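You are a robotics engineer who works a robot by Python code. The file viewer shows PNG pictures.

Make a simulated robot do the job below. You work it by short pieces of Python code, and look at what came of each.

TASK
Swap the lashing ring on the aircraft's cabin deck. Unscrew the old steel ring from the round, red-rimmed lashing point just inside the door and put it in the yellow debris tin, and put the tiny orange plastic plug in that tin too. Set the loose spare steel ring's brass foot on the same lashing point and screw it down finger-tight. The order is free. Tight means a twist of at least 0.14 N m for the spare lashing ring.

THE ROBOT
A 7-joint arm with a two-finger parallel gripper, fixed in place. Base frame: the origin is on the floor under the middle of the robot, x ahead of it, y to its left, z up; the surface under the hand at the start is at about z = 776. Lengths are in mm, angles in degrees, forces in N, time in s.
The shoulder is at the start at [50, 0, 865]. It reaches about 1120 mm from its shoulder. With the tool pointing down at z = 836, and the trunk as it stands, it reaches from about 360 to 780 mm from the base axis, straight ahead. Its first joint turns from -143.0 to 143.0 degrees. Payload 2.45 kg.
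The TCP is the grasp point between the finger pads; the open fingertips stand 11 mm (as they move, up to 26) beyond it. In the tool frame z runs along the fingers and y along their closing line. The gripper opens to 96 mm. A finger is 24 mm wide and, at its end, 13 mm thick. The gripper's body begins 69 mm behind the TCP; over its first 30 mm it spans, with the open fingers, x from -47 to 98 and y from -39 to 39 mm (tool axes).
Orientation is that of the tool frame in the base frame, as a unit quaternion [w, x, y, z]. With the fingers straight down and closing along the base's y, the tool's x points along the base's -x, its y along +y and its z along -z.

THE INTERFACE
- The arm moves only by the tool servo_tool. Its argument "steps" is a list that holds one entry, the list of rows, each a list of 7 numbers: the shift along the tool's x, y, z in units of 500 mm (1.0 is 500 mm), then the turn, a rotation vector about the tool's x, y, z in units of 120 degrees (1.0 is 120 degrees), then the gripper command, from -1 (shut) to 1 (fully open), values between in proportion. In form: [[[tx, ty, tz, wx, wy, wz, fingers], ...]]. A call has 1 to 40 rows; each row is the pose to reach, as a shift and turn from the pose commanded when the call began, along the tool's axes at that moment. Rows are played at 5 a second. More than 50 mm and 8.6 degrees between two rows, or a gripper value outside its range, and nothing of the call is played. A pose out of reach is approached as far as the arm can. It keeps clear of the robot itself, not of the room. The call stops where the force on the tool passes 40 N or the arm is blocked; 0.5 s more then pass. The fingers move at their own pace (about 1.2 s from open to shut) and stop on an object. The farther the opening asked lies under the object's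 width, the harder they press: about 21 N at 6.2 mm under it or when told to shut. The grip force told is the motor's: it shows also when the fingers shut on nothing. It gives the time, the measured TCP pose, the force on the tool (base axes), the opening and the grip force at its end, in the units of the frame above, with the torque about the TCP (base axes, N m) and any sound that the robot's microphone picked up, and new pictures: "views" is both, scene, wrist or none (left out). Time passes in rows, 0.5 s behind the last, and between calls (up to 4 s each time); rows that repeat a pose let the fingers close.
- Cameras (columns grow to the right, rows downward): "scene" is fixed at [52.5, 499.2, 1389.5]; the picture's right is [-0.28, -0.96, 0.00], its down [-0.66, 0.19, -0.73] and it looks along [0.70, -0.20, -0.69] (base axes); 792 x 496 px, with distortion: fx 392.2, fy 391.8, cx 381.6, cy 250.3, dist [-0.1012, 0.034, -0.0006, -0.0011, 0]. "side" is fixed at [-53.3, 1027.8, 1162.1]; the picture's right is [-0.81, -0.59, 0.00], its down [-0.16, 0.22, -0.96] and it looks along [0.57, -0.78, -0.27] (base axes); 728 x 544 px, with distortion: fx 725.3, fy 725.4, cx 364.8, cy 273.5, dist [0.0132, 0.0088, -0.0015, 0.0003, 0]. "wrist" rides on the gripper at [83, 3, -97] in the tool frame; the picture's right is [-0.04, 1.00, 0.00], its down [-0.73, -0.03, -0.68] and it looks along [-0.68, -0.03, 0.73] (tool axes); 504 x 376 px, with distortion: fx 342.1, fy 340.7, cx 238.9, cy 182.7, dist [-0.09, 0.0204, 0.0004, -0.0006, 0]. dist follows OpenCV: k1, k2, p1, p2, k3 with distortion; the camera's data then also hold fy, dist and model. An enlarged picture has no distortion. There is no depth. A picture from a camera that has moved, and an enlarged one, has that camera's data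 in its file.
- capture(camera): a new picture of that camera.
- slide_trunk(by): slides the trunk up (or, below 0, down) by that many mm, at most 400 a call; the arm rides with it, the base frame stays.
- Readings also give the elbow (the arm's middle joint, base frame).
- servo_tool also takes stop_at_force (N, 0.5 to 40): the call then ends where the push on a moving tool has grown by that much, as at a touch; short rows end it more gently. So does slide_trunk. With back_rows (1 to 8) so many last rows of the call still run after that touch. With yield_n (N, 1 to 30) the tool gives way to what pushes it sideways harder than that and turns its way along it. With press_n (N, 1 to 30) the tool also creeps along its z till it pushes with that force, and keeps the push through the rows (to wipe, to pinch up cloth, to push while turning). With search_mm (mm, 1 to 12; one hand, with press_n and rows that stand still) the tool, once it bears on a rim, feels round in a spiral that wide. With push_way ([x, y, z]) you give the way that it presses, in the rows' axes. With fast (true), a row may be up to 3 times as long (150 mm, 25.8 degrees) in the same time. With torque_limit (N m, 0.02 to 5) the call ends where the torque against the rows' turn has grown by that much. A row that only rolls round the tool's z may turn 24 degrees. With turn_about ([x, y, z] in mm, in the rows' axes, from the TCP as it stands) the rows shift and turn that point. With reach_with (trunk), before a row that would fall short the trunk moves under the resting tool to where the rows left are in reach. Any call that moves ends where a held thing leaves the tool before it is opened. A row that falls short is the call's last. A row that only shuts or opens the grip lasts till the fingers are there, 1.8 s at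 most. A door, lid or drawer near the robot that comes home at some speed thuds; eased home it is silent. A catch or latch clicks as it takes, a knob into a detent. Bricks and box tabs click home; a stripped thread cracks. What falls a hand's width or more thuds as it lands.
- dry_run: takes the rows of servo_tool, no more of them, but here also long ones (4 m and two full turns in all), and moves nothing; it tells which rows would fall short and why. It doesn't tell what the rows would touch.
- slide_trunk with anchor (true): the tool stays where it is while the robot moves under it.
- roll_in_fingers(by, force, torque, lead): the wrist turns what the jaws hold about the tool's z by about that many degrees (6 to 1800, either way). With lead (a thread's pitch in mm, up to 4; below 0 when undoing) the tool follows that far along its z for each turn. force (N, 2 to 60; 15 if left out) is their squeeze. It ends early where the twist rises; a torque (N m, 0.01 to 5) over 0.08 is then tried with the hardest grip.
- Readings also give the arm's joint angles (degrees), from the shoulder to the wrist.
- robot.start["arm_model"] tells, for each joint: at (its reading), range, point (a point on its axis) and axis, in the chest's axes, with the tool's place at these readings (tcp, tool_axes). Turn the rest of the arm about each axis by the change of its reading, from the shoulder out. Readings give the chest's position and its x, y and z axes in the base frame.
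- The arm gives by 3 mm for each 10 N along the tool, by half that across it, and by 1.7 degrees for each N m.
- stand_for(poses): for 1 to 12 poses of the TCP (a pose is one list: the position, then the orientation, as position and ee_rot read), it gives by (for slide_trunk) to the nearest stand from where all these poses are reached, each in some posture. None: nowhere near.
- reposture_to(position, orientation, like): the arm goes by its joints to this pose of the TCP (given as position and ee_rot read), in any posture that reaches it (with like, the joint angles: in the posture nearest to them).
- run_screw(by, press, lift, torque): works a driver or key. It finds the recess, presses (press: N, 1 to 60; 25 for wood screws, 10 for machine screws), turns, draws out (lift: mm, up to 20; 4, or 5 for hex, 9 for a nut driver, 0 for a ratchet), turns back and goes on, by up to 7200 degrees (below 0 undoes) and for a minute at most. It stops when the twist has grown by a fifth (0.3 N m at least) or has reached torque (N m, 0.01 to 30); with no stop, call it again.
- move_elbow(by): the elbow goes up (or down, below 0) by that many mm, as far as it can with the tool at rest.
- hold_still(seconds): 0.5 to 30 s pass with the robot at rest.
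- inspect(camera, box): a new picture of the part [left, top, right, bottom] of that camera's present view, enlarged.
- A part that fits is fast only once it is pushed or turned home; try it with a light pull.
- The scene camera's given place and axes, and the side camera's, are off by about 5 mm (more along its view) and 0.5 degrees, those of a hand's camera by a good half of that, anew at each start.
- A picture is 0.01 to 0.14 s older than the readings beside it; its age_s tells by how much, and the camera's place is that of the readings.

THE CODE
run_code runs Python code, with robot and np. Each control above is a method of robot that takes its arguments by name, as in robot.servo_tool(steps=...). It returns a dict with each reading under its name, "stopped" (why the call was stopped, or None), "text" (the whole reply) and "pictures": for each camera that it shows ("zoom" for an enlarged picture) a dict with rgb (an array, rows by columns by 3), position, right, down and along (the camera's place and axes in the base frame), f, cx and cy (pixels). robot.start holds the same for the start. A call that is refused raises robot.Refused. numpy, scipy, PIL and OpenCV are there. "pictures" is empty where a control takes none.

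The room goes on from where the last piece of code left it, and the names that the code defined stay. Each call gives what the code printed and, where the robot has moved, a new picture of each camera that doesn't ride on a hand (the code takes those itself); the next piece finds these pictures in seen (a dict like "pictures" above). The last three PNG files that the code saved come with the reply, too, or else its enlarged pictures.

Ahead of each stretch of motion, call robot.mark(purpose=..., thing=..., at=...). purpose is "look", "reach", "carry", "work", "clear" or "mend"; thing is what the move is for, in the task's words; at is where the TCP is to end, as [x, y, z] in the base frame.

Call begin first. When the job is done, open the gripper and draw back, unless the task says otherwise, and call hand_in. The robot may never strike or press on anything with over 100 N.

Request:
begin()

```text
The code runs in /workdir/runs/start0.
t: 0.0
position: [438.8, 136.4, 1107.2]
ee_rot: [0.0, 0.0, 1.0, 0.0]
ft_force: [0.6, 0.1, 0.0]
ft_torque: [0.0, -0.03, -0.01]
gripper_width: 96.0
gripper_force: 0.1
joint angles: [-26.2, 2.2, 5.3, 21.5, -10.6, 29.1, 25.4]
elbow: [233.9, 40.8, 1420.3]
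trunk travel left (down, up): [-525.0, 115.0]
chest position: [0.2, -0.4, 950.9]
chest axes: [[1.0, 0.0004, 0.0], [-0.0004, 1.0, -0.0001], [0.0, 0.0001, 1.0]]
at 0 s; pictures: scene, side
```

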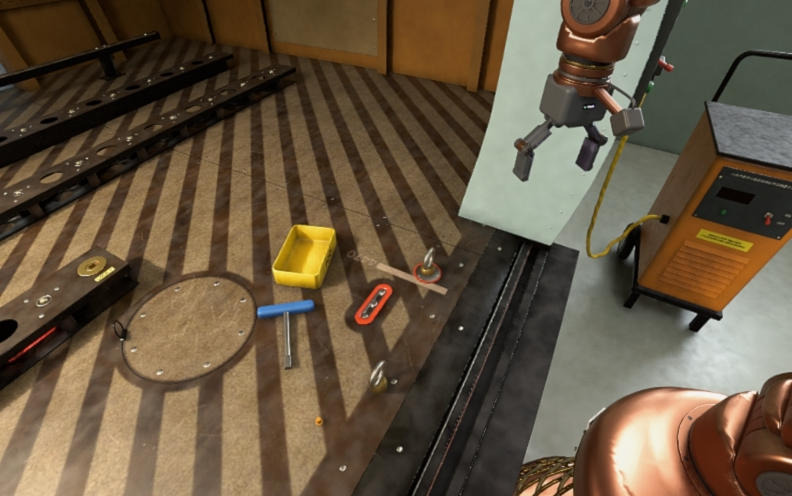

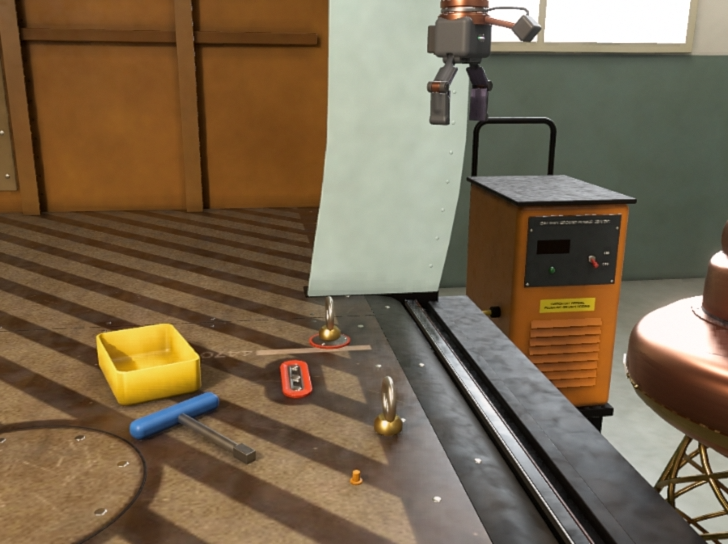

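```python
print(robot.start.keys())
for k,v in robot.start.items():
    if k!='pictures': print(k,v)
for k,v in robot.start['pictures'].items():
    print(k,{a:b for a,b in v.items() if a!='rgb'})
a=robot.inspect(camera='scene',box=[395,235,465,300])
b=robot.inspect(camera='side',box=[290,280,380,365])
c=robot.inspect(camera='side',box=[325,365,435,500])
print({a_:b_ for a_,b_ in a['pictures']['zoom'].items() if a_!='rgb'}, a['pictures']['zoom']['rgb'].shape)
print(a['text'])
```

```text
dict_keys(['stopped', 'text', 't', 'position', 'ee_rot', 'ft_force', 'ft_torque', 'gripper_width', 'gripper_force', 'joint angles', 'elbow', 'trunk travel left (down, up)', 'chest position', 'chest axes', 'pictures', 'arm_model'])
stopped None
text t: 0.0
position: [438.8, 136.4, 1107.2]
ee_rot: [0.0, 0.0, 1.0, 0.0]
ft_force: [0.6, 0.1, 0.0]
ft_torque: [0.0, -0.03, -0.01]
gripper_width: 96.0
gripper_force: 0.1
joint angles: [-26.2, 2.2, 5.3, 21.5, -10.6, 29.1, 25.4]
elbow: [233.9, 40.8, 1420.3]
trunk travel left (down, up): [-525.0, 115.0]
chest position: [0.2, -0.4, 950.9]
chest axes: [[1.0, 0.0004, 0.0], [-0.0004, 1.0, -0.0001], [0.0, 0.0001, 1.0]]
t 0.0
position [438.8, 136.4, 1107.2]
ee_rot [0.0, 0.0, 1.0, 0.0]
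ft_force [0.6, 0.1, 0.0]
ft_torque [0.0, -0.03, -0.01]
gripper_width 96.0
gripper_force 0.1
joint angles [-26.2, 2.2, 5.3, 21.5, -10.6, 29.1, 25.4]
elbow [233.9, 40.8, 1420.3]
trunk travel left (down, up) [-525.0, 115.0]
chest position [0.2, -0.4, 950.9]
chest axes [[1.0, 0.0004, 0.0], [-0.0004, 1.0, -0.0001], [0.0, 0.0001, 1.0]]
arm_model {'at': [-26.16, 2.23, 5.32, 21.46, -10.56, 29.14, 25.4], 'range': [[-141.0, 141.0], [-24.0, 37.0], [-36.0, 36.0], [-17.0, 37.0], [-164.0, 164.0], [-39.0, 39.0], [-172.0, 172.0]], 'point': [[50.0, -0.1, -84.9], [57.3, 3.4, 139.2], [74.7, 4.7, 277.4], [235.4, 39.3, 472.2], [298.3, 69.2, 469.0], [438.3, 135.7, 368.7], [438.3, 135.7, 308.7]], 'axis': [[0.0, 0.0001, -1.0], [-1.3227, 2.6927, 0.0004], [1.7829, 0.8758, -0.2324], [-1.6562, 3.5663, 0.7339], [0.9025, 0.4284, -0.0452], [-1.2865, 2.7102, 0.0011], [-0.0003, 0.0002, -1.0]], 'slides': [False, False, False, False, False, False, False], 'tcp': [438.2, 135.7, 157.1], 'tool_axes': [[-1.0, 0.0001, 0.0003], [0.0001, 1.0, 0.0002], [-0.0003, 0.0002, -1.0]]}
scene {'position': array([  52.5,  499.2, 1389.5]), 'right': array([-0.2819, -0.9595,  0.    ]), 'down': array([-0.66  ,  0.1939, -0.7258]), 'along': array([ 0.6964, -0.2046, -0.6879]), 'f': 392.2, 'cx': 381.6, 'cy': 250.3, 'fy': 391.8, 'dist': array([-0.1012,  0.034 , -0.0006, -0.0011,  0.    ]), 'model': 'radial', 'age_s': 0.046}
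wrist {'position': array([ 355.6,  139.5, 1203.4]), 'right': array([ 3.920e-02,  9.992e-01, -6.000e-04]), 'down': array([ 0.733 , -0.0283,  0.6796]), 'along': array([ 0.6791, -0.0272, -0.7336]), 'f': 342.1, 'cx': 238.9, 'cy': 182.7, 'fy': 340.7, 'dist': array([-0.09  ,  0.0204,  0.0004, -0.0006,  0.    ]), 'model': 'radial', 'age_s': 0.047}
side {'position': array([ -53.3, 1027.8, 1162.1]), 'right': array([-0.8085, -0.5885,  0.    ]), 'down': array([-0.1605,  0.2205, -0.9621]), 'along': array([ 0.5662, -0.7779, -0.2728]), 'f': 725.3, 'cx': 364.8, 'cy': 273.5, 'fy': 725.4, 'dist': array([ 0.0132,  0.0088, -0.0015,  0.0003,  0.    ]), 'model': 'radial', 'age_s': 0.07}
{'position': array([  52.5,  499.2, 1389.5]), 'right': array([-0.2819, -0.9595,  0.    ]), 'down': array([-0.66  ,  0.1939, -0.7258]), 'along': array([ 0.6964, -0.2046, -0.6879]), 'f': 2983.0, 'cx': 25.5, 'cy': 117.1, 'age_s': 0.046} (498, 792, 3)
7.61 times; it has an f, cx and cy of its own
at 0 s; pictures: 002_zoom.png, 003_zoom.png, 004_zoom.png
```

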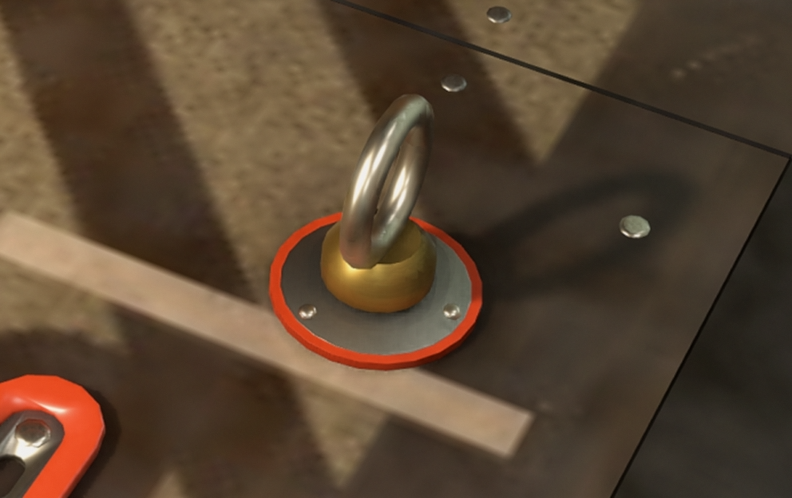

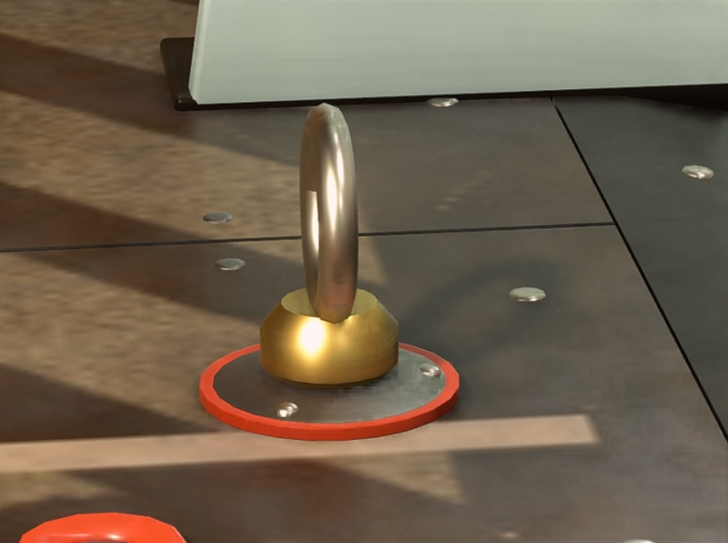

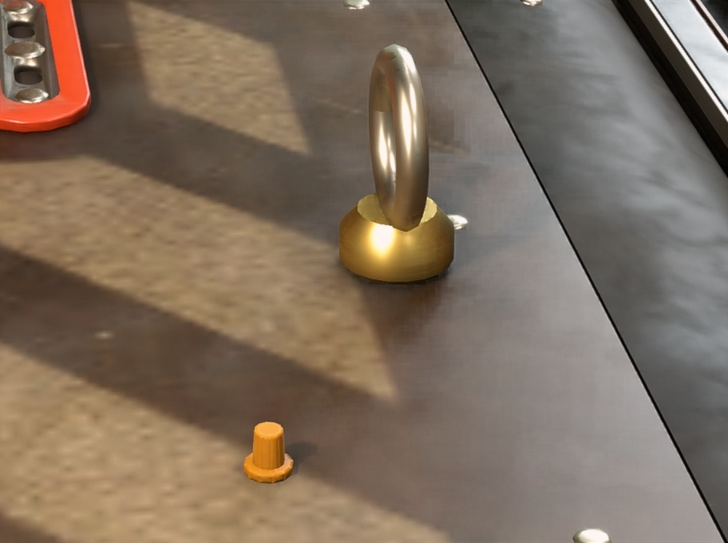

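```python
Z={}
Z['sc_old']=a['pictures']['zoom'];Z['sd_old']=b['pictures']['zoom'];Z['sd_spare']=c['pictures']['zoom']
d=robot.inspect(camera='scene',box=[300,345,420,440]);Z['sc_spare']=d['pictures']['zoom']
e=robot.inspect(camera='scene',box=[255,210,355,300]);Z['sc_tin']=e['pictures']['zoom']
from PIL import Image
w=robot.capture(camera='wrist');Z['w0']=w['pictures']['wrist']
Image.fromarray(Z['sc_spare']['rgb']).save('a.png');Image.fromarray(Z['sc_tin']['rgb']).save('b.png')
Image.fromarray(Z['w0']['rgb']).resize((1008,752),Image.LANCZOS).save('c.png')
for k,v in Z.items(): print(k,v['f'],v['cx'],v['cy'],v['rgb'].shape)
```

```text
sc_old 2983.0 25.5 117.1 (498, 792, 3)
sd_old 4630.1 554.1 -41.4 (543, 728, 3)
sd_spare 2916.0 302.8 -367.9 (543, 728, 3)
sc_spare 1957.3 506.3 -476.3 (498, 792, 3)
sc_tin 2145.1 818.7 222.6 (498, 792, 3)
w0 342.1 238.9 182.7 (376, 504, 3)
at 0 s; pictures: a.png, b.png, c.png
```

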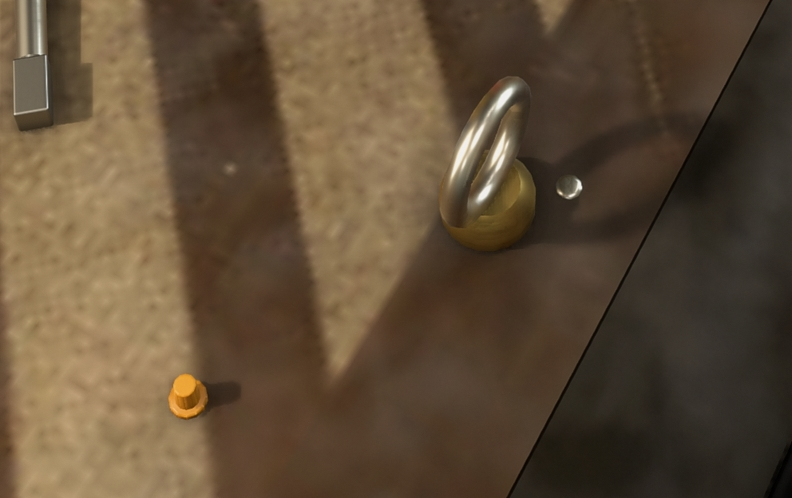

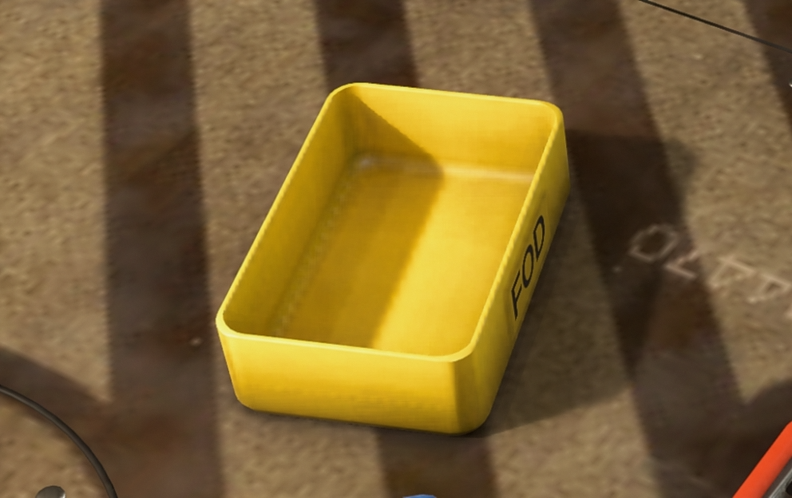

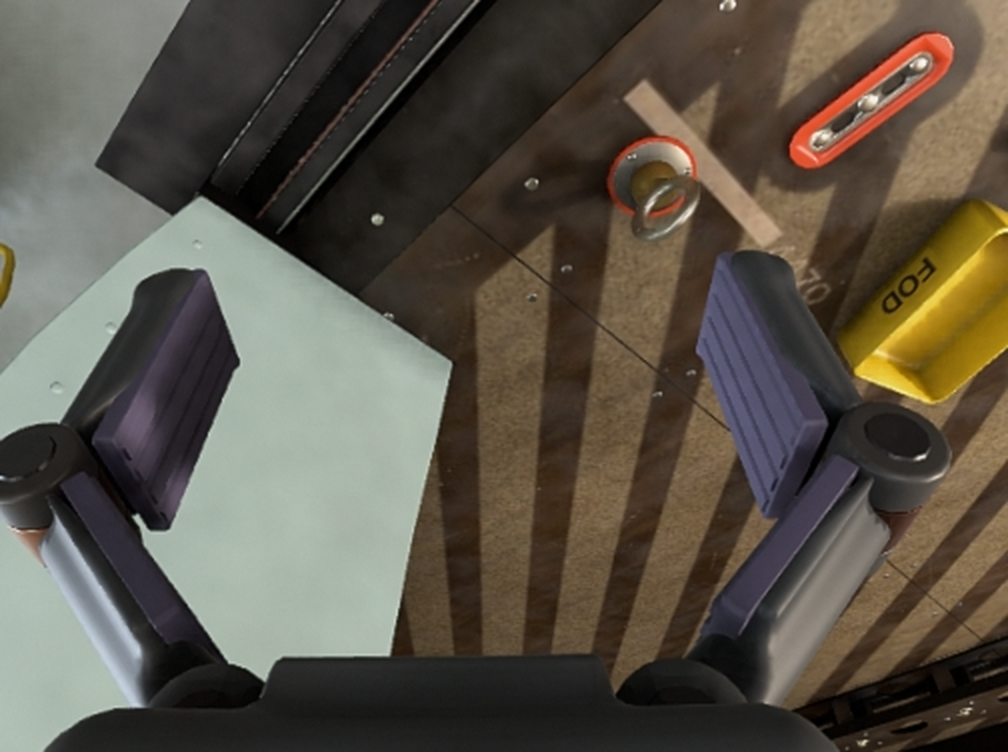

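```python
import cv2
from scipy.spatial.transform import Rotation as Rot
from scipy.optimize import least_squares
def ray(p,u,v):
    f=p['f'];fy=p.get('fy',f)
    if 'dist' in p and p['dist'] is not None:
        K=np.array([[f,0,p['cx']],[0,fy,p['cy']],[0,0,1.]])
        x,y=cv2.undistortPoints(np.array([[[u,v]]],float),K,np.array(p['dist'],float))[0,0]
    else: x,y=(u-p['cx'])/f,(v-p['cy'])/fy
    d=np.array(p['along'])+x*np.array(p['right'])+y*np.array(p['down'])
    return np.array(p['position'],float),d/np.linalg.norm(d)
def onz(p,u,v,z):
    o,d=ray(p,u,v);return o+d*(z-o[2])/d[2]
def tri(*obs):
    A=np.zeros((3,3));b=np.zeros(3);R=[]
    for p,u,v in obs:
        o,d=ray(p,u,v);M=np.eye(3)-np.outer(d,d);A+=M;b+=M@o;R.append((o,M))
    X=np.linalg.solve(A,b)
    return X.round(1),[round(float(np.linalg.norm(M@(X-o))),1) for o,M in R]
def proj(p,X):
    X=np.atleast_2d(X)-np.array(p['position'])
    x=X@np.array(p['right'])/(X@np.array(p['along']));y=X@np.array(p['down'])/(X@np.array(p['along']))
    if 'dist' in p and p['dist'] is not None:
        k1,k2,p1,p2,k3=p['dist'];r2=x*x+y*y;s=1+k1*r2+k2*r2**2+k3*r2**3
        x,y=x*s+2*p1*x*y+p2*(r2+2*x*x),y*s+p1*(r2+2*y*y)+2*p2*x*y
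    return np.c_[p['cx']+p['f']*x,p['cy']+p.get('fy',p['f'])*y]
w1=robot.inspect(camera='wrist',box=[285,55,375,130]);Z['w_old']=w1['pictures']['zoom']
s1=robot.inspect(camera='side',box=[85,310,225,415]);Z['sd_tin']=s1['pictures']['zoom']
print('plate ctr',tri((Z['sc_old'],376,287),(Z['sd_old'],329,382)))
print('ring top',tri((Z['sc_old'],414,100),(Z['sd_old'],325,106)))
print('spare top',tri((Z['sc_spare'],513,81),(Z['sd_spare'],394,47)))
print('plug top',tri((Z['sc_spare'],184,384),(Z['sd_spare'],268,429)))
print('rivet by spare',tri((Z['sc_spare'],569,187),(Z['sd_spare'],455,222)))
print('rivet by old',tri((Z['sc_old'],634,227),(Z['sd_old'],527,294)))
print(Z['w_old']['f'],Z['w_old']['rgb'].shape)
```

```text
plate ctr (array([583.8, 240. , 771.9]), [1.2, 1.2])
ring top (array([590.8, 231.7, 836. ]), [1.0, 1.0])
spare top (array([370.5, 403.1, 827.7]), [0.7, 0.7])
plug top (array([325.6, 522.4, 781.1]), [0.4, 0.4])
rivet by spare (array([359.7, 386.5, 769.8]), [0.4, 0.4])
rivet by old (array([587.2, 157.9, 769. ]), [0.9, 0.9])
1636.3 (376, 504, 3)
at 0 s; pictures: 008_zoom.png, 009_zoom.png
```

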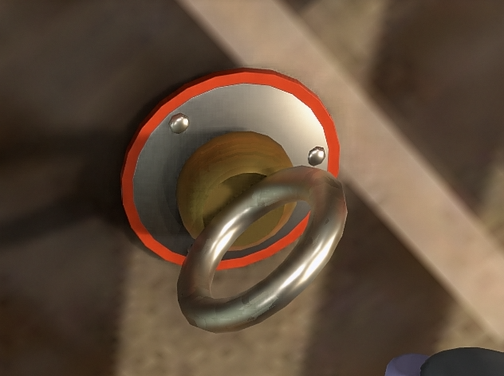

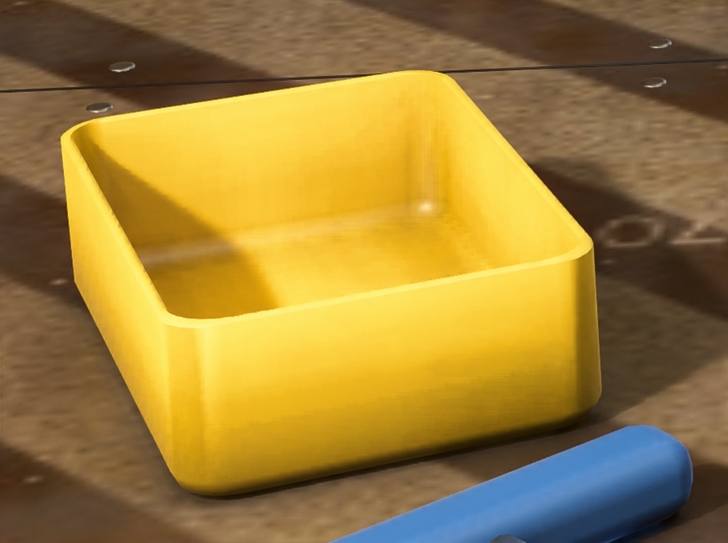

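```python
print('plate ctr',tri((Z['sc_old'],376,287),(Z['sd_old'],329,382),(Z['w_old'],231,169)))
print('plate ctr w+sd',tri((Z['sd_old'],329,382),(Z['w_old'],231,169)))
print('plate ctr w+sc',tri((Z['sc_old'],376,287),(Z['w_old'],231,169)))
print(onz(Z['w_old'],231,169,779),onz(Z['sc_old'],376,287,779),onz(Z['sd_old'],329,382,779))
Z['sc_mid']=robot.inspect(camera='scene',box=[340,225,500,345])['pictures']['zoom']
Z['sd_mid']=robot.inspect(camera='side',box=[250,290,440,410])['pictures']['zoom']
Z['w_mid']=robot.inspect(camera='wrist',box=[170,0,490,200])['pictures']['zoom']
Image.fromarray(Z['sc_mid']['rgb']).save('a.png');Image.fromarray(Z['sd_mid']['rgb']).save('b.png')
Image.fromarray(Z['w_mid']['rgb']).resize((1008,752),Image.LANCZOS).save('c.png')
```

```text
plate ctr (array([577.1, 247. , 778.2]), [4.4, 2.5, 2.7])
plate ctr w+sd (array([577.4, 249.9, 777.3]), [0.3, 0.3])
plate ctr w+sc (array([570.9, 246.6, 787.5]), [1.5, 1.5])
[576.86027425 249.58779638 779.        ] [576.30828295 242.7762736  779.        ] [574.08301909 253.56509023 779.        ]
at 0 s; pictures: a.png, b.png, c.png
```

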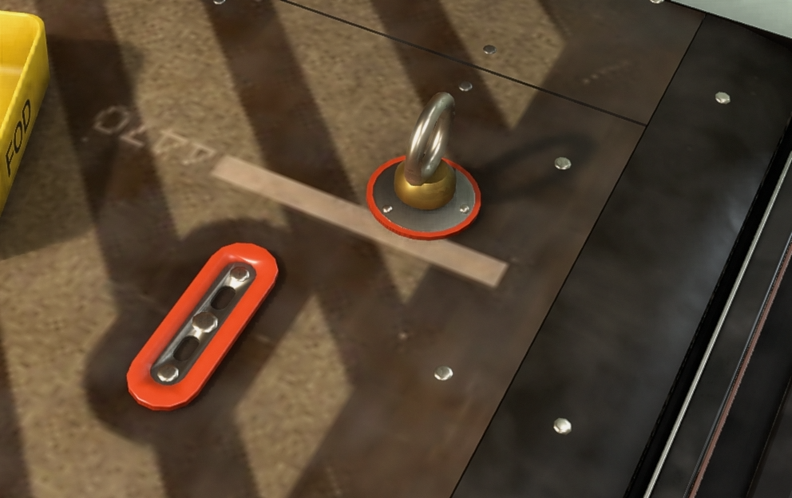

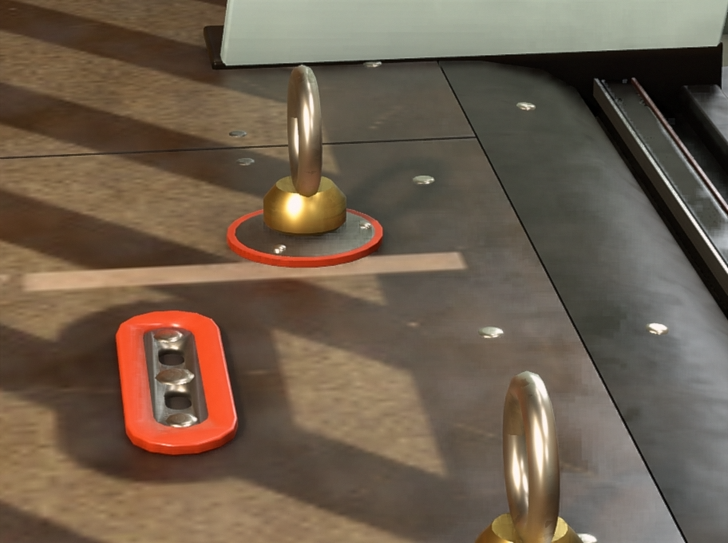

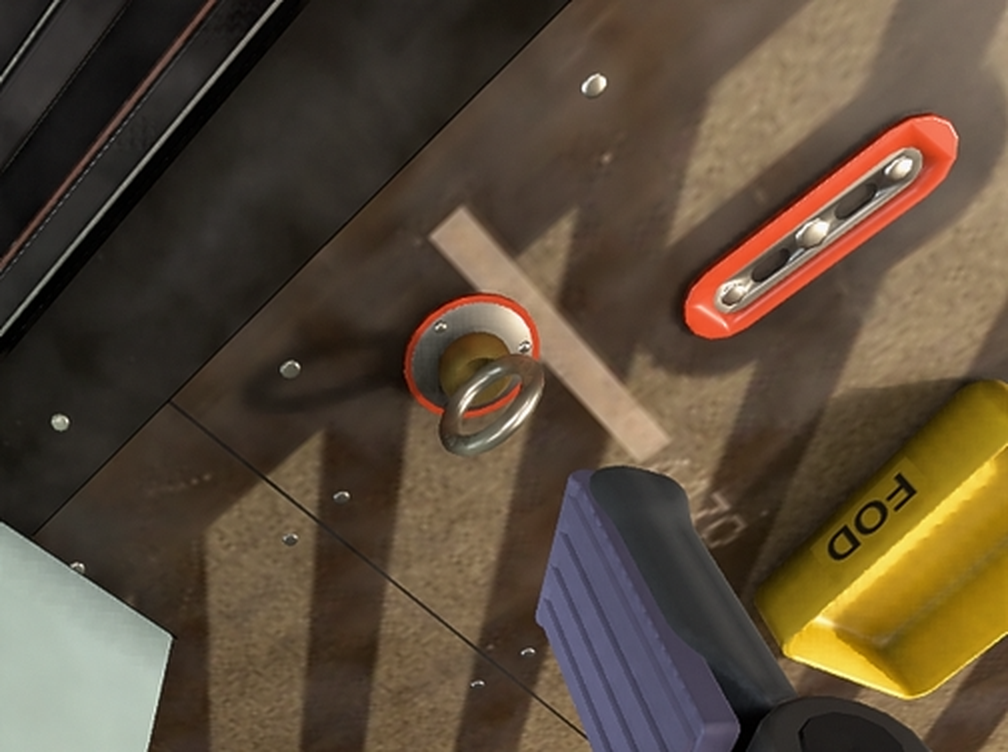

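```python
def q2R(q): return Rot.from_quat([q[1],q[2],q[3],q[0]]).as_matrix()
def R2q(R):
    x,y,z,w=Rot.from_matrix(R).as_quat();return [w,x,y,z]
CAM={}
for k in Z: CAM[k]={'sc':'scene','sd':'side'}.get(k[:2],'wrist')
def camR(p): return np.c_[p['right'],p['down'],p['along']]
def corr(p,c):
    # c: 6 numbers in the camera's own axes (shift mm, rotvec deg)
    R=camR(p);q=dict(p);q['position']=np.array(p['position'])+R@c[:3]
    R2=R@Rot.from_rotvec(np.radians(c[3:])).as_matrix()
    q['right'],q['down'],q['along']=R2.T;return q
def h(u,v): return ((u+.5)/2-.5,(v+.5)/2-.5)
OBS={
'A':[('sc_mid',562,163),('sd_mid',423,180),('w_mid',*h(290,368)),('sc_old',634,227),('sd_old',527,294)],
'B':[('sc_mid',722,98),('sd_mid',526,105),('w_mid',*h(60,422))],
'C':[('sc_mid',465,86),('sd_mid',245,161),('w_mid',*h(341,496))],
'D':[('sc_mid',489,49),('sd_mid',237,133),('w_mid',*h(290,539))],
'E':[('sc_mid',443,373),('sd_mid',490,332),('w_mid',*h(594,85))],
'F':[('sc_mid',562,425),('sd_mid',657,328)],
'seam':[('sc_mid',645,124),('sd_mid',473,137),('w_mid',*h(170,401))],
't1':[('sc_mid',507,265),('sd_mid',459,253),('w_mid',*h(430,236))],
't2':[('sc_mid',496,288),('sd_mid',467,268),('w_mid',*h(464,205))],
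'obl':[('sc_mid',204,321),('sd_mid',175,375),('w_mid',*h(813,233))],
's1':[('sc_old',307,311),('sd_old',287,409),('w_old',317,156)],
's2':[('sc_old',451,311),('sd_old',429,371),('w_old',179,123)],
'G':[('sc_spare',569,187),('sd_spare',455,222)],
'plugtop':[('sc_spare',184,384),('sd_spare',268,429)],
}
DECK=['A','C','D','E','G']
def ba(OBS,zs=2.0,verbose=True):
    names=list(OBS);X0=[tri(*[(Z[k],u,v) for k,u,v in OBS[n]])[0] for n in names]
    cams=['scene','side','wrist']
    def res(x):
        C={c:x[6*i:6*i+6] for i,c in enumerate(cams)};zd=x[18];X=x[19:].reshape(-1,3);r=[]
        PC={k:corr(Z[k],C[CAM[k]]) for k in {o[0] for n in names for o in OBS[n]}}
        for n,P in zip(names,X):
            for k,u,v in OBS[n]:
                r+=list((proj(PC[k],P)[0]-[u,v])/(1.2 if CAM[k]!='wrist' else 1.0))
            if n in DECK: r.append((P[2]-zd-0.5)/0.3)
        for c in cams:
            s=0.55 if c=='wrist' else 1
            r+=list(C[c][:3]/(np.array([3,3,5])*s));r+=list(C[c][3:]/(0.35*s))
        r.append((zd-776)/zs)
        return np.array(r)
    s=least_squares(res,np.r_[np.zeros(18),776,np.ravel(X0)])
    C={c:s.x[6*i:6*i+6] for i,c in enumerate(cams)};P=dict(zip(names,s.x[19:].reshape(-1,3)))
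    if verbose:
        print('cost',s.cost,'n',len(s.fun),'deck',s.x[18].round(1))
        for c in cams: print(c,C[c].round(2))
        cov=np.linalg.inv(s.jac.T@s.jac);sd=np.sqrt(np.diag(cov))[19:].reshape(-1,3)
        for n,e in zip(names,sd): print(n,P[n].round(1),e.round(1))
    return C,P,s.x[18]
C,P,zd=ba(OBS)
def Zc(k): return corr(Z[k],C[CAM[k]])
print('plate',tri((Zc('sc_old'),376,287),(Zc('sd_old'),329,382),(Zc('w_old'),231,169)))
print('spare top',tri((Zc('sc_spare'),513,81),(Zc('sd_spare'),394,47)))
```

```text
cost 8.76811647169194 n 106 deck 776.6
scene [-1.58  1.58 -6.12  0.11 -0.27 -0.13]
side [-1.32 -1.13  2.72  0.11  0.09 -0.18]
wrist [-0.61 -0.44  1.81  0.   -0.03 -0.07]
A [581.1 166.4 777. ] [2.6 2.1 1.7]
B [605.5  56.8 774.9] [3.  2.5 2.1]
C [653.  193.3 777.1] [2.9 2.2 1.7]
D [678.7 167.9 777.1] [3.  2.3 1.7]
E [468.5 279.6 777.1] [2.3 2.  1.7]
F [426.6 236.5 774.6] [2.3 2.1 2. ]
seam [596.4 109.8 776.6] [2.8 2.3 2. ]
t1 [522.7 223.3 776.6] [2.5 2.  1.8]
t2 [510.2 235.3 777.3] [2.4 2.  1.8]
obl [526.8 380.8 781.3] [2.4 2.1 1.7]
s1 [572.  270.4 781.8] [2.5 2.  1.7]
s2 [561.3 231.5 781.3] [2.5 2.  1.7]
G [355.4 392.4 777.2] [2.1 1.9 1.7]
plugtop [320.8 527.4 788.7] [2.1 2.1 1.7]
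plate (array([576.9, 248. , 779.9]), [0.2, 0.6, 0.5])
spare top (array([366.2, 408.9, 834.2]), [0.4, 0.4])
at 0 s; pictures: none, as the robot has not moved
```

```python
TH=np.linspace(0,2*np.pi,721)
def ringpts(c,yaw,Rr):
    e=np.array([np.cos(np.radians(yaw)),np.sin(np.radians(yaw)),0])
    return np.array(c)+Rr*(np.outer(np.cos(TH),e)+np.outer(np.sin(TH),[0,0,1]))
def raydist(p,u,v,Q):
    o,d=ray(p,u,v);W=Q-o;return np.sqrt(np.maximum((W*W).sum(1)-(W@d)**2,0)).min()
def fitring(obs,x0,fix=None):
    PC={k:Zc(k) for k in obs}
    def res(x):
        Q=ringpts(x[:3],x[3],x[4]);r=[raydist(PC[k],u,v,Q)-x[5] for k in obs for u,v in obs[k]]
        if fix: r+=[(x[4]-fix[0])*5,(x[5]-fix[1])*5]
        return r
    s=least_squares(res,x0,diff_step=1e-4);print(s.x.round(1),np.round(s.fun,1));return s.x
old=fitring({'sc_old':[(414,94),(433,112),(430,160),(415,205),(340,235),(347,190),(370,140),(395,104)],
'sd_old':[(325,103),(301,160),(301,220),(307,280),(357,220),(352,140),(355,280)],
'w_old':[(177,290),(190,325),(215,332),(270,315),(320,270),(347,210),(335,178),(300,166),(250,187),(200,235)]},[577,248,818,-50,19,4.5])
sp=fitring({'sc_spare':[(513,76),(530,95),(524,140),(441,200),(450,160),(478,105),(500,185)],
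'sd_spare':[(394,44),(370,90),(370,140),(375,190),(428,140),(422,85),(425,210)]},[365,409,812,-50,19,4.5],fix=old[4:])
def circ(c,r,z): return np.c_[c[0]+r*np.cos(TH),c[1]+r*np.sin(TH),np.full(len(TH),z)]
def over(k,curves,sc=1,p=None):
    p=p or Zc(k);im=cv2.resize(np.ascontiguousarray(p['rgb']),None,fx=sc,fy=sc,interpolation=cv2.INTER_CUBIC)
    for Q in curves:
        uv=(proj(p,Q)+.5)*sc-.5
        for u,v in uv[::6] if len(uv)>50 else uv: cv2.circle(im,(int(round(u)),int(round(v))),1 if len(uv)>50 else 3,(0,255,255),-1 if len(uv)<=50 else 0)
    return im
cur=[ringpts(old[:3],old[3],old[4]),circ(old,16,785),circ(old,30,780),circ(old,10.5,800),ringpts(sp[:3],sp[3],sp[4]),circ(sp,16,776.6),circ(sp,10.5,792)]
Image.fromarray(over('sd_old',cur)).save('a.png');Image.fromarray(over('sd_spare',cur)).save('b.png');Image.fromarray(over('w_old',cur,2)).save('c.png')
for n,o in dict(c1=((345,86),(425,73)),c2=((555,104),(590,248)),c3=((463,356),(185,322)),c4=((220,325),(66,137))).items():
    pass
# tin corners
print(tri((Zc('sc_tin'),342,87),(Zc('sd_tin'),72,129)),tri((Zc('sc_tin'),556,104),(Zc('sd_tin'),432,72)),tri((Zc('sc_tin'),463,356),(Zc('sd_tin'),589,250)),tri((Zc('sc_tin'),220,328),(Zc('sd_tin'),180,322)))
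```

```text
[577.7 247.4 821.1 -45.3  20.8   4.2] [-0.1 -0.2  0.1  0.2 -0.   0.3 -0.5 -0.6 -0.2 -0.   0.2  0.   0.1  0.5
 -0.3 -0.   0.6  0.1  0.1  0.1  0.3 -0.   0.1 -0.4 -0.4]
Traceback (most recent call last):
  File "code6", line 17, in <module>
    sp=fitring({'sc_spare':[(513,76),(530,95),(524,140),(441,200),(450,160),(478,105),(500,185)],
  File "code6", line 13, in fitring
    s=least_squares(res,x0,diff_step=1e-4);print(s.x.round(1),np.round(s.fun,1));return s.x
  File "code6", line 11, in res
    if fix: r+=[(x[4]-fix[0])*5,(x[5]-fix[1])*5]
       ^^^
ValueError: The truth value of an array with more than one element is ambiguous. Use a.any() or a.all()
at 0 s; pictures: none, as the robot has not moved
```

```python
sp=fitring({'sc_spare':[(513,76),(530,95),(524,140),(441,200),(450,160),(478,105),(500,185)],
'sd_spare':[(394,44),(370,90),(370,140),(375,190),(428,140),(422,85),(425,210)]},[365,409,812,-50,19,4.5],fix=list(old[4:]))
def circ(c,r,z): return np.c_[c[0]+r*np.cos(TH),c[1]+r*np.sin(TH),np.full(len(TH),z)]
def over(k,curves,sc=1,p=None):
    p=p or Zc(k);im=cv2.resize(np.ascontiguousarray(p['rgb']),None,fx=sc,fy=sc,interpolation=cv2.INTER_CUBIC)
    for Q in curves:
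        uv=(proj(p,Q)+.5)*sc-.5
        for u,v in uv[::6] if len(uv)>50 else uv: cv2.circle(im,(int(round(u)),int(round(v))),1 if len(uv)>50 else 3,(0,255,255),-1)
    return im
cur=[ringpts(old[:3],old[3],old[4]),circ(old,16,785),circ(old,30,780),circ(old,10.5,800),ringpts(sp[:3],sp[3],sp[4]),circ(sp,16,776.6),circ(sp,10.5,792)]
Image.fromarray(over('sd_old',cur)).save('a.png');Image.fromarray(over('sd_spare',cur)).save('b.png');Image.fromarray(over('sc_spare',cur,1)).save('c.png')
print(tri((Zc('sc_tin'),342,87),(Zc('sd_tin'),72,129)),tri((Zc('sc_tin'),556,104),(Zc('sd_tin'),432,72)),tri((Zc('sc_tin'),463,356),(Zc('sd_tin'),589,250)),tri((Zc('sc_tin'),220,328),(Zc('sd_tin'),180,322)))
```

```text
[355.9 420.9 814.4 -45.   20.8   4.2] [ 0.1 -0.2  0.6 -0.1  0.2  0.  -0.4 -0.  -0.2  0.   0.4  0.   0.3  0.2
  0.   0.2]
(array([762.4, 503.4, 822.9]), [0.5, 0.5]) (array([725.1, 419.8, 823. ]), [0.6, 0.6]) (array([595.6, 479.5, 823.1]), [0.2, 0.2]) (array([635. , 563.3, 823.4]), [0.5, 0.5])
at 0 s; pictures: a.png, b.png, c.png
```

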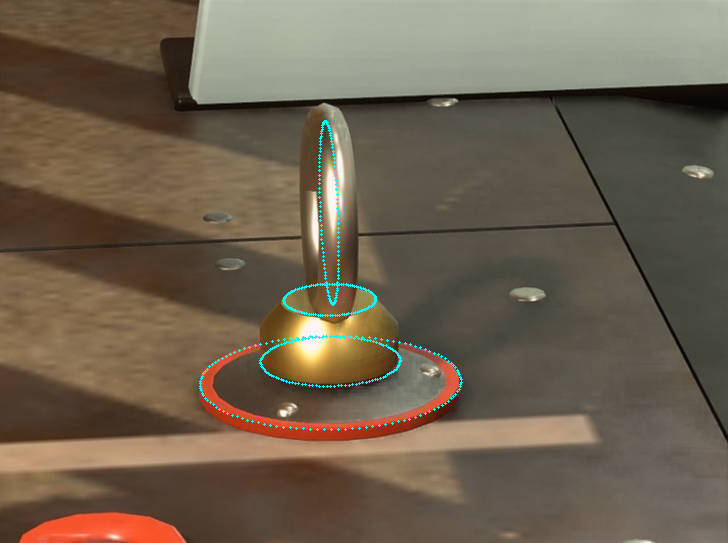

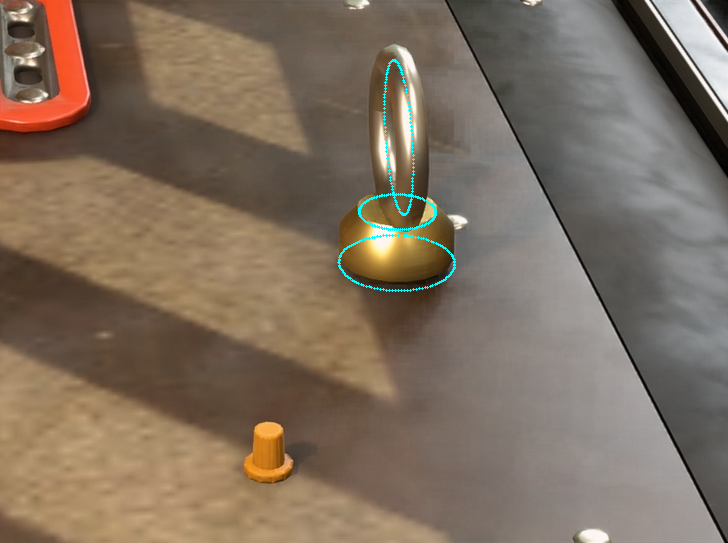

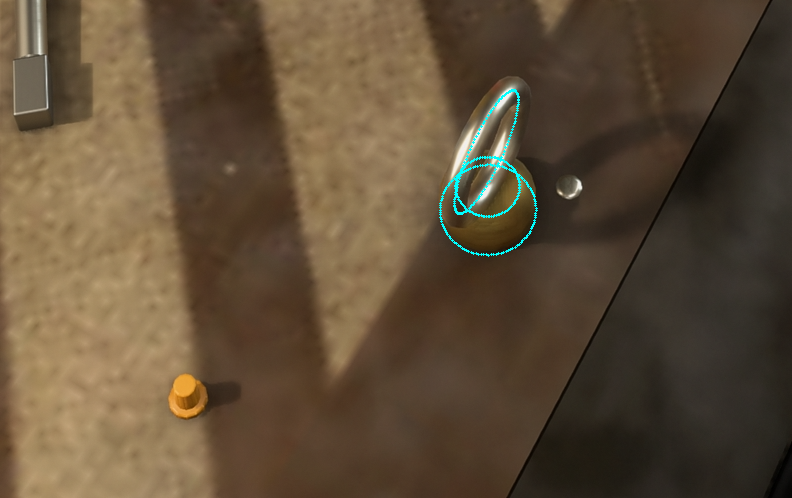

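```python
R0=q2R([0,0,1,0])
def Rt(psi,tilt=0,tdir=0):
    # tool down, turned psi about base z; fingertips leaning outward by tilt toward heading tdir
    ax=np.array([np.sin(np.radians(tdir)),-np.cos(np.radians(tdir)),0])
    return Rot.from_rotvec(ax*np.radians(tilt)).as_matrix()@Rot.from_euler('z',psi,degrees=True).as_matrix()@R0
print(Rt(0,20,0)[:,2])
def pose(p,R): return [float(x) for x in list(p)+R2q(R)]
for n,ps in dict(old=[pose([577.7,247.4,830],Rt(-45)),pose([577.7,247.4,830],Rt(135))],
  tin=[pose([679,491,840],Rt(45))],tinnear=[pose([655,500,840],Rt(45))],tintilt=[pose([670,495,840],Rt(45,20,36))],
  plug=[pose([321,527,803],Rt(45))],spare=[pose([356,421,823],Rt(135))]).items():
    print(n,robot.stand_for(poses=ps)['text'])
print('post',onz(Zc('w0'),226,181,777),onz(corr(robot.start['pictures']['scene'],C['scene']),459,215,777),onz(corr(robot.start['pictures']['scene'],C['scene']),551,245,777))
Z['sd_h0']=robot.inspect(camera='side',box=[400,0,560,135])['pictures']['zoom'];CAM['sd_h0']='side'
Z['sc_h0']=robot.inspect(camera='scene',box=[495,60,665,190])['pictures']['zoom'];CAM['sc_h0']='scene'
```

```text
[ 0.34202014  0.         -0.93969262]
old by: 0.0
tin by: None
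tinnear by: None
tintilt by: 100.0
plug by: 0.0
spare by: 0.0
post [744.91320607 101.21087619 777.        ] [745.28604703  97.3965131  777.        ] [580.24325435 -67.1845211  777.        ]
at 0 s; pictures: scene, side, 019_zoom.png, 020_zoom.png
```

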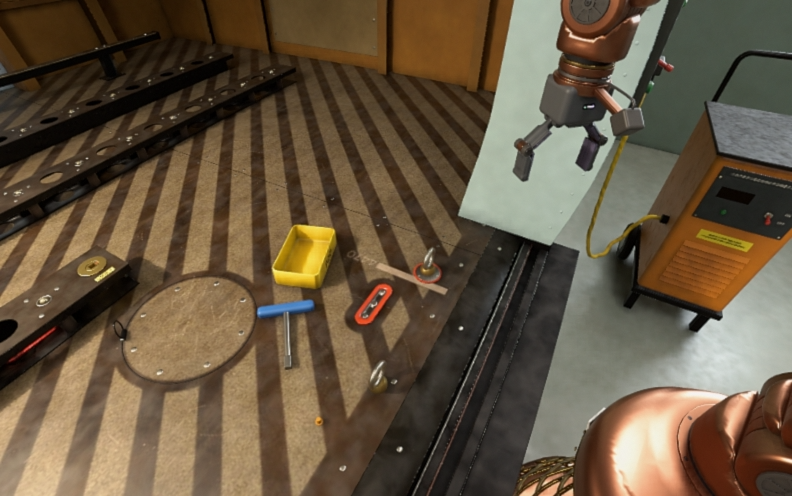

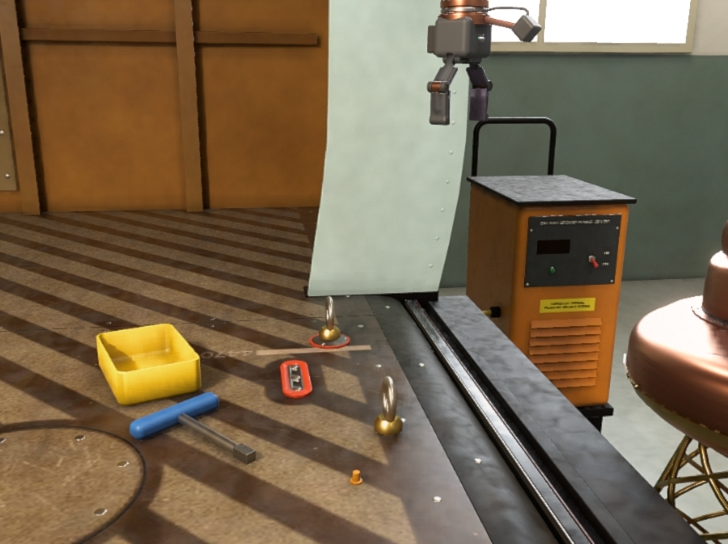

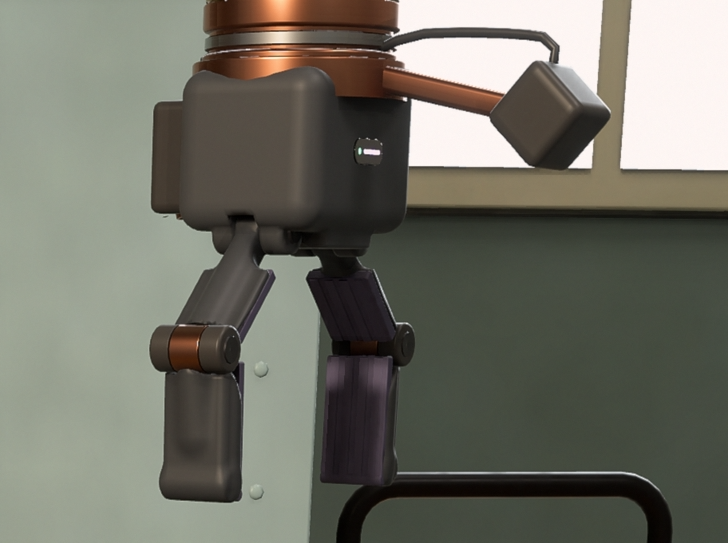

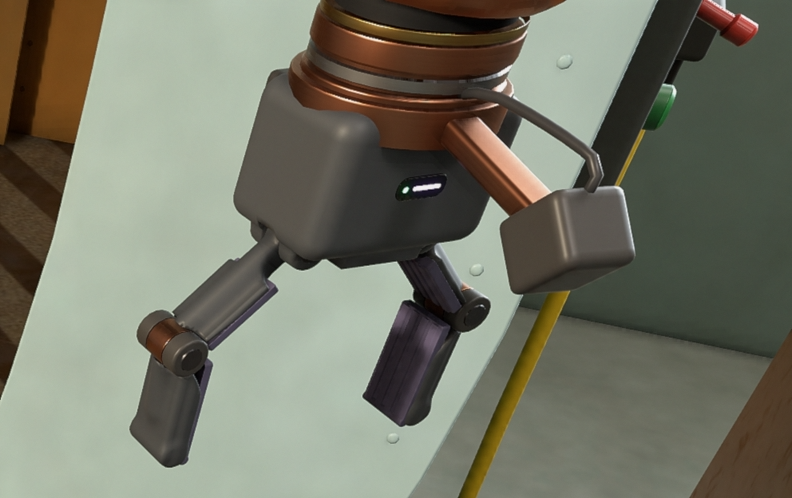

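```python
for n,(u,v,u2,v2) in dict(a=(320,480,363,397),b=(383,485,403,425),c=(328,357,404,301),d=(392,358,447,325)).items():
    print(n,tri((Zc('sd_h0'),u,v),(Zc('sc_h0'),u2,v2)))
cmd={'p':np.array(robot.start['position'],float),'R':R0.copy(),'g':96.0}
def gcmd(w): return float(np.clip(w/48-1,-1,1))
def row(p,R,w,base=None):
    b=base or cmd
    return [float(x) for x in list(b['R'].T@(np.array(p)-b['p'])/500)+list(np.degrees(Rot.from_matrix(b['R'].T@R).as_rotvec())/120)]+[gcmd(w)]
def dry(poses):
    return robot.dry_run(steps=[[row(p,R,96) for p,R in poses]])['text']
for p,t in [([660,500,840],0),([660,500,840],10),([660,500,840],15),([660,500,840],20),([660,500,840],25),([670,495,900],20),([670,495,835],25)]:
    print(p,t,dry([([577,247,900],Rt(-45)),([620,400,900],Rt(0,t/2,36)),(p,Rt(30,t,36))]))
```

```text
a (array([ 452.5,   82.4, 1093.9]), [1.3, 1.3])
b (array([ 429.5,   79.9, 1093.2]), [1.7, 1.7])
c (array([ 452.5,   80.6, 1136.3]), [1.5, 1.5])
d (array([ 429.4,   78.6, 1136.7]), [2.2, 2.2])
[660, 500, 840] 0 would fall short: row 3 (row 3: joint 6 at its end (1 is at the shoulder); short by 67.0 mm and 16.0 degrees; no clear posture reaches the last pose from here; it does with the tool turned by [14.0, -4.0, 0.0] degrees about the base axes; with reach_with the robot looks for a place from which the rows are in reach)
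[660, 500, 840] 10 every row is in reach
[660, 500, 840] 15 every row is in reach
[660, 500, 840] 20 every row is in reach
[660, 500, 840] 25 every row is in reach
[670, 495, 900] 20 every row is in reach
[670, 495, 835] 25 every row is in reach
at 0 s; pictures: scene, side
```

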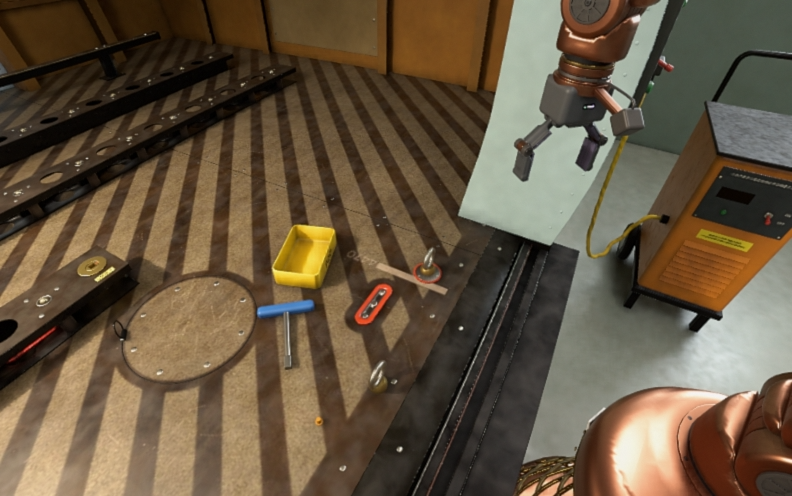

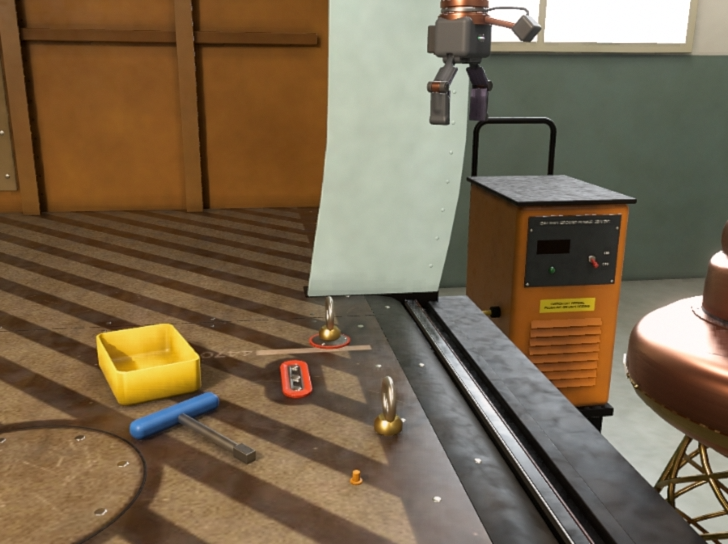

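```python
from scipy.interpolate import PchipInterpolator, CubicSpline
from scipy.spatial.transform import Slerp
def par2pose(v):
    # v: x,y,z,psi,tilt,tdir,w
    return np.array(v[:3]),Rt(v[3],v[4],v[5]),v[6]
cmd['v']=np.array([438.8,136.4,1107.2,0,0,36,96.])
def plan(wps,vmax=40,rmax=7.5,nmin=2):
    V=np.array([cmd['v']]+[list(w) for w in wps],float)
    def cost(a,b):
        return max(np.linalg.norm(a[:3]-b[:3])/vmax,np.hypot(a[3]-b[3],a[4]-b[4])/rmax,1e-3)
    s=np.r_[0,np.cumsum([cost(a,b) for a,b in zip(V[:-1],V[1:])])]
    f=PchipInterpolator(s,V);ss=np.linspace(0,s[-1],600);W=f(ss)
    c=np.r_[0,np.cumsum([cost(a,b)-0 if cost(a,b)>1e-3 else max(np.linalg.norm(a[:3]-b[:3])/vmax,np.hypot(a[3]-b[3],a[4]-b[4])/rmax,1e-9) for a,b in zip(W[:-1],W[1:])])]
    L=c[-1];ta=min(2.0,np.sqrt(L*2));n=max(int(np.ceil(L+ta)),nmin);ta=min(ta,n/2);vv=L/(n-ta)
    t=np.arange(1,n+1.)
    d=np.where(t<ta,.5*vv*t*t/ta,np.where(t>n-ta,L-.5*vv*(n-t)**2/ta,vv*(t-ta/2)))
    out=f(np.interp(d,c,ss));out[-1]=V[-1];return out
def show(r):
    print('t',r['t'],'pos',r['position'],'psi',round(psi_of(r),1),'F',r['ft_force'],'T',r['ft_torque'],'w',r['gripper_width'],'gf',r['gripper_force'],'J',r['joint angles'],'stopped',r['stopped'], {k:r[k] for k in r if 'sound' in k})
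def psi_of(r):
    M=q2R(r['ee_rot'])@R0.T;a=np.degrees(np.arctan2(M[1,0]-M[0,1],M[0,0]+M[1,1]))
    return cmd['v'][3]+(a-cmd['v'][3]+180)%360-180
def rows_of(Vs):
    return [row(*par2pose(v)) for v in Vs]
def setcmd(v):
    cmd['v']=np.array(v,float);cmd['p'],cmd['R'],cmd['g']=par2pose(cmd['v'])
def play(Vs,**kw):
    global last
    r=robot.servo_tool(steps=[rows_of(Vs)],**kw);last=r
    setcmd(Vs[-1]);show(r)
    if r['stopped']: print('!! STOPPED',r['text'])
    return r
def check(Vs): print(len(Vs),robot.dry_run(steps=[rows_of(Vs)])['text'])
Vs=plan([[565,238,940,-43,0,36,48],[577.5,247.6,885,-45.3,0,36,44]])
print(Vs.round(0));check(Vs)
robot.mark(purpose='reach',thing='old steel ring',at=[577.5,247.6,828])
r=play(Vs,views='wrist');print(r['text'])
def keep(name,cam,box=None):
    r=robot.capture(camera=cam) if box is None else robot.inspect(camera=cam,box=box)
    Z[name]=r['pictures'][cam if box is None else 'zoom'];CAM[name]=cam;return Z[name]
def save(name,fn,sc=2,curves=()):
    Image.fromarray(over(name,curves,sc)).save(fn)
keep('w1','wrist');save('w1','a.png',2,cur[:4])
```

```text
[[ 443.  140. 1104.   -2.    0.   36.   94.]
 [ 457.  151. 1095.   -7.    0.   36.   89.]
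 [ 475.  166. 1080.  -13.    0.   36.   82.]
 [ 493.  180. 1062.  -20.    0.   36.   75.]
 [ 512.  196. 1040.  -27.    0.   36.   67.]
 [ 530.  211. 1013.  -33.    0.   36.   60.]
 [ 547.  224.  984.  -38.    0.   36.   54.]
 [ 560.  234.  953.  -42.    0.   36.   50.]
 [ 571.  242.  920.  -44.    0.   36.   46.]
 [ 576.  247.  894.  -45.    0.   36.   44.]
 [ 578.  248.  885.  -45.    0.   36.   44.]]
11 every row is in reach
t 3.0 pos [576.7, 247.3, 884.7] psi -45.3 F [-0.1, 0.7, 0.4] T [0.04, -0.01, 0.01] w 43.7 gf 0.2 J [-22.0, 14.2, -2.9, 18.3, 4.6, 21.3, 69.2] stopped None {}
t: 3.0
position: [576.7, 247.3, 884.7]
ee_rot: [0.0, 0.385, 0.923, 0.0]
ft_force: [-0.1, 0.7, 0.4]
ft_torque: [0.04, -0.01, 0.01]
gripper_width: 43.7
gripper_force: 0.2
joint angles: [-22.0, 14.2, -2.9, 18.3, 4.6, 21.3, 69.2]
elbow: [401.3, 170.4, 1268.9]
joints allow a turn about the tool's z of: [100.0, -250.0]
trunk travel left (down, up): [-525.0, 115.0]
chest position: [0.2, -0.3, 950.9]
chest axes: [[1.0, 0.0, 0.0], [0.0, 1.0, -0.0002], [0.0, 0.0002, 1.0]]
at 3 s; pictures: scene, side, a.png
```

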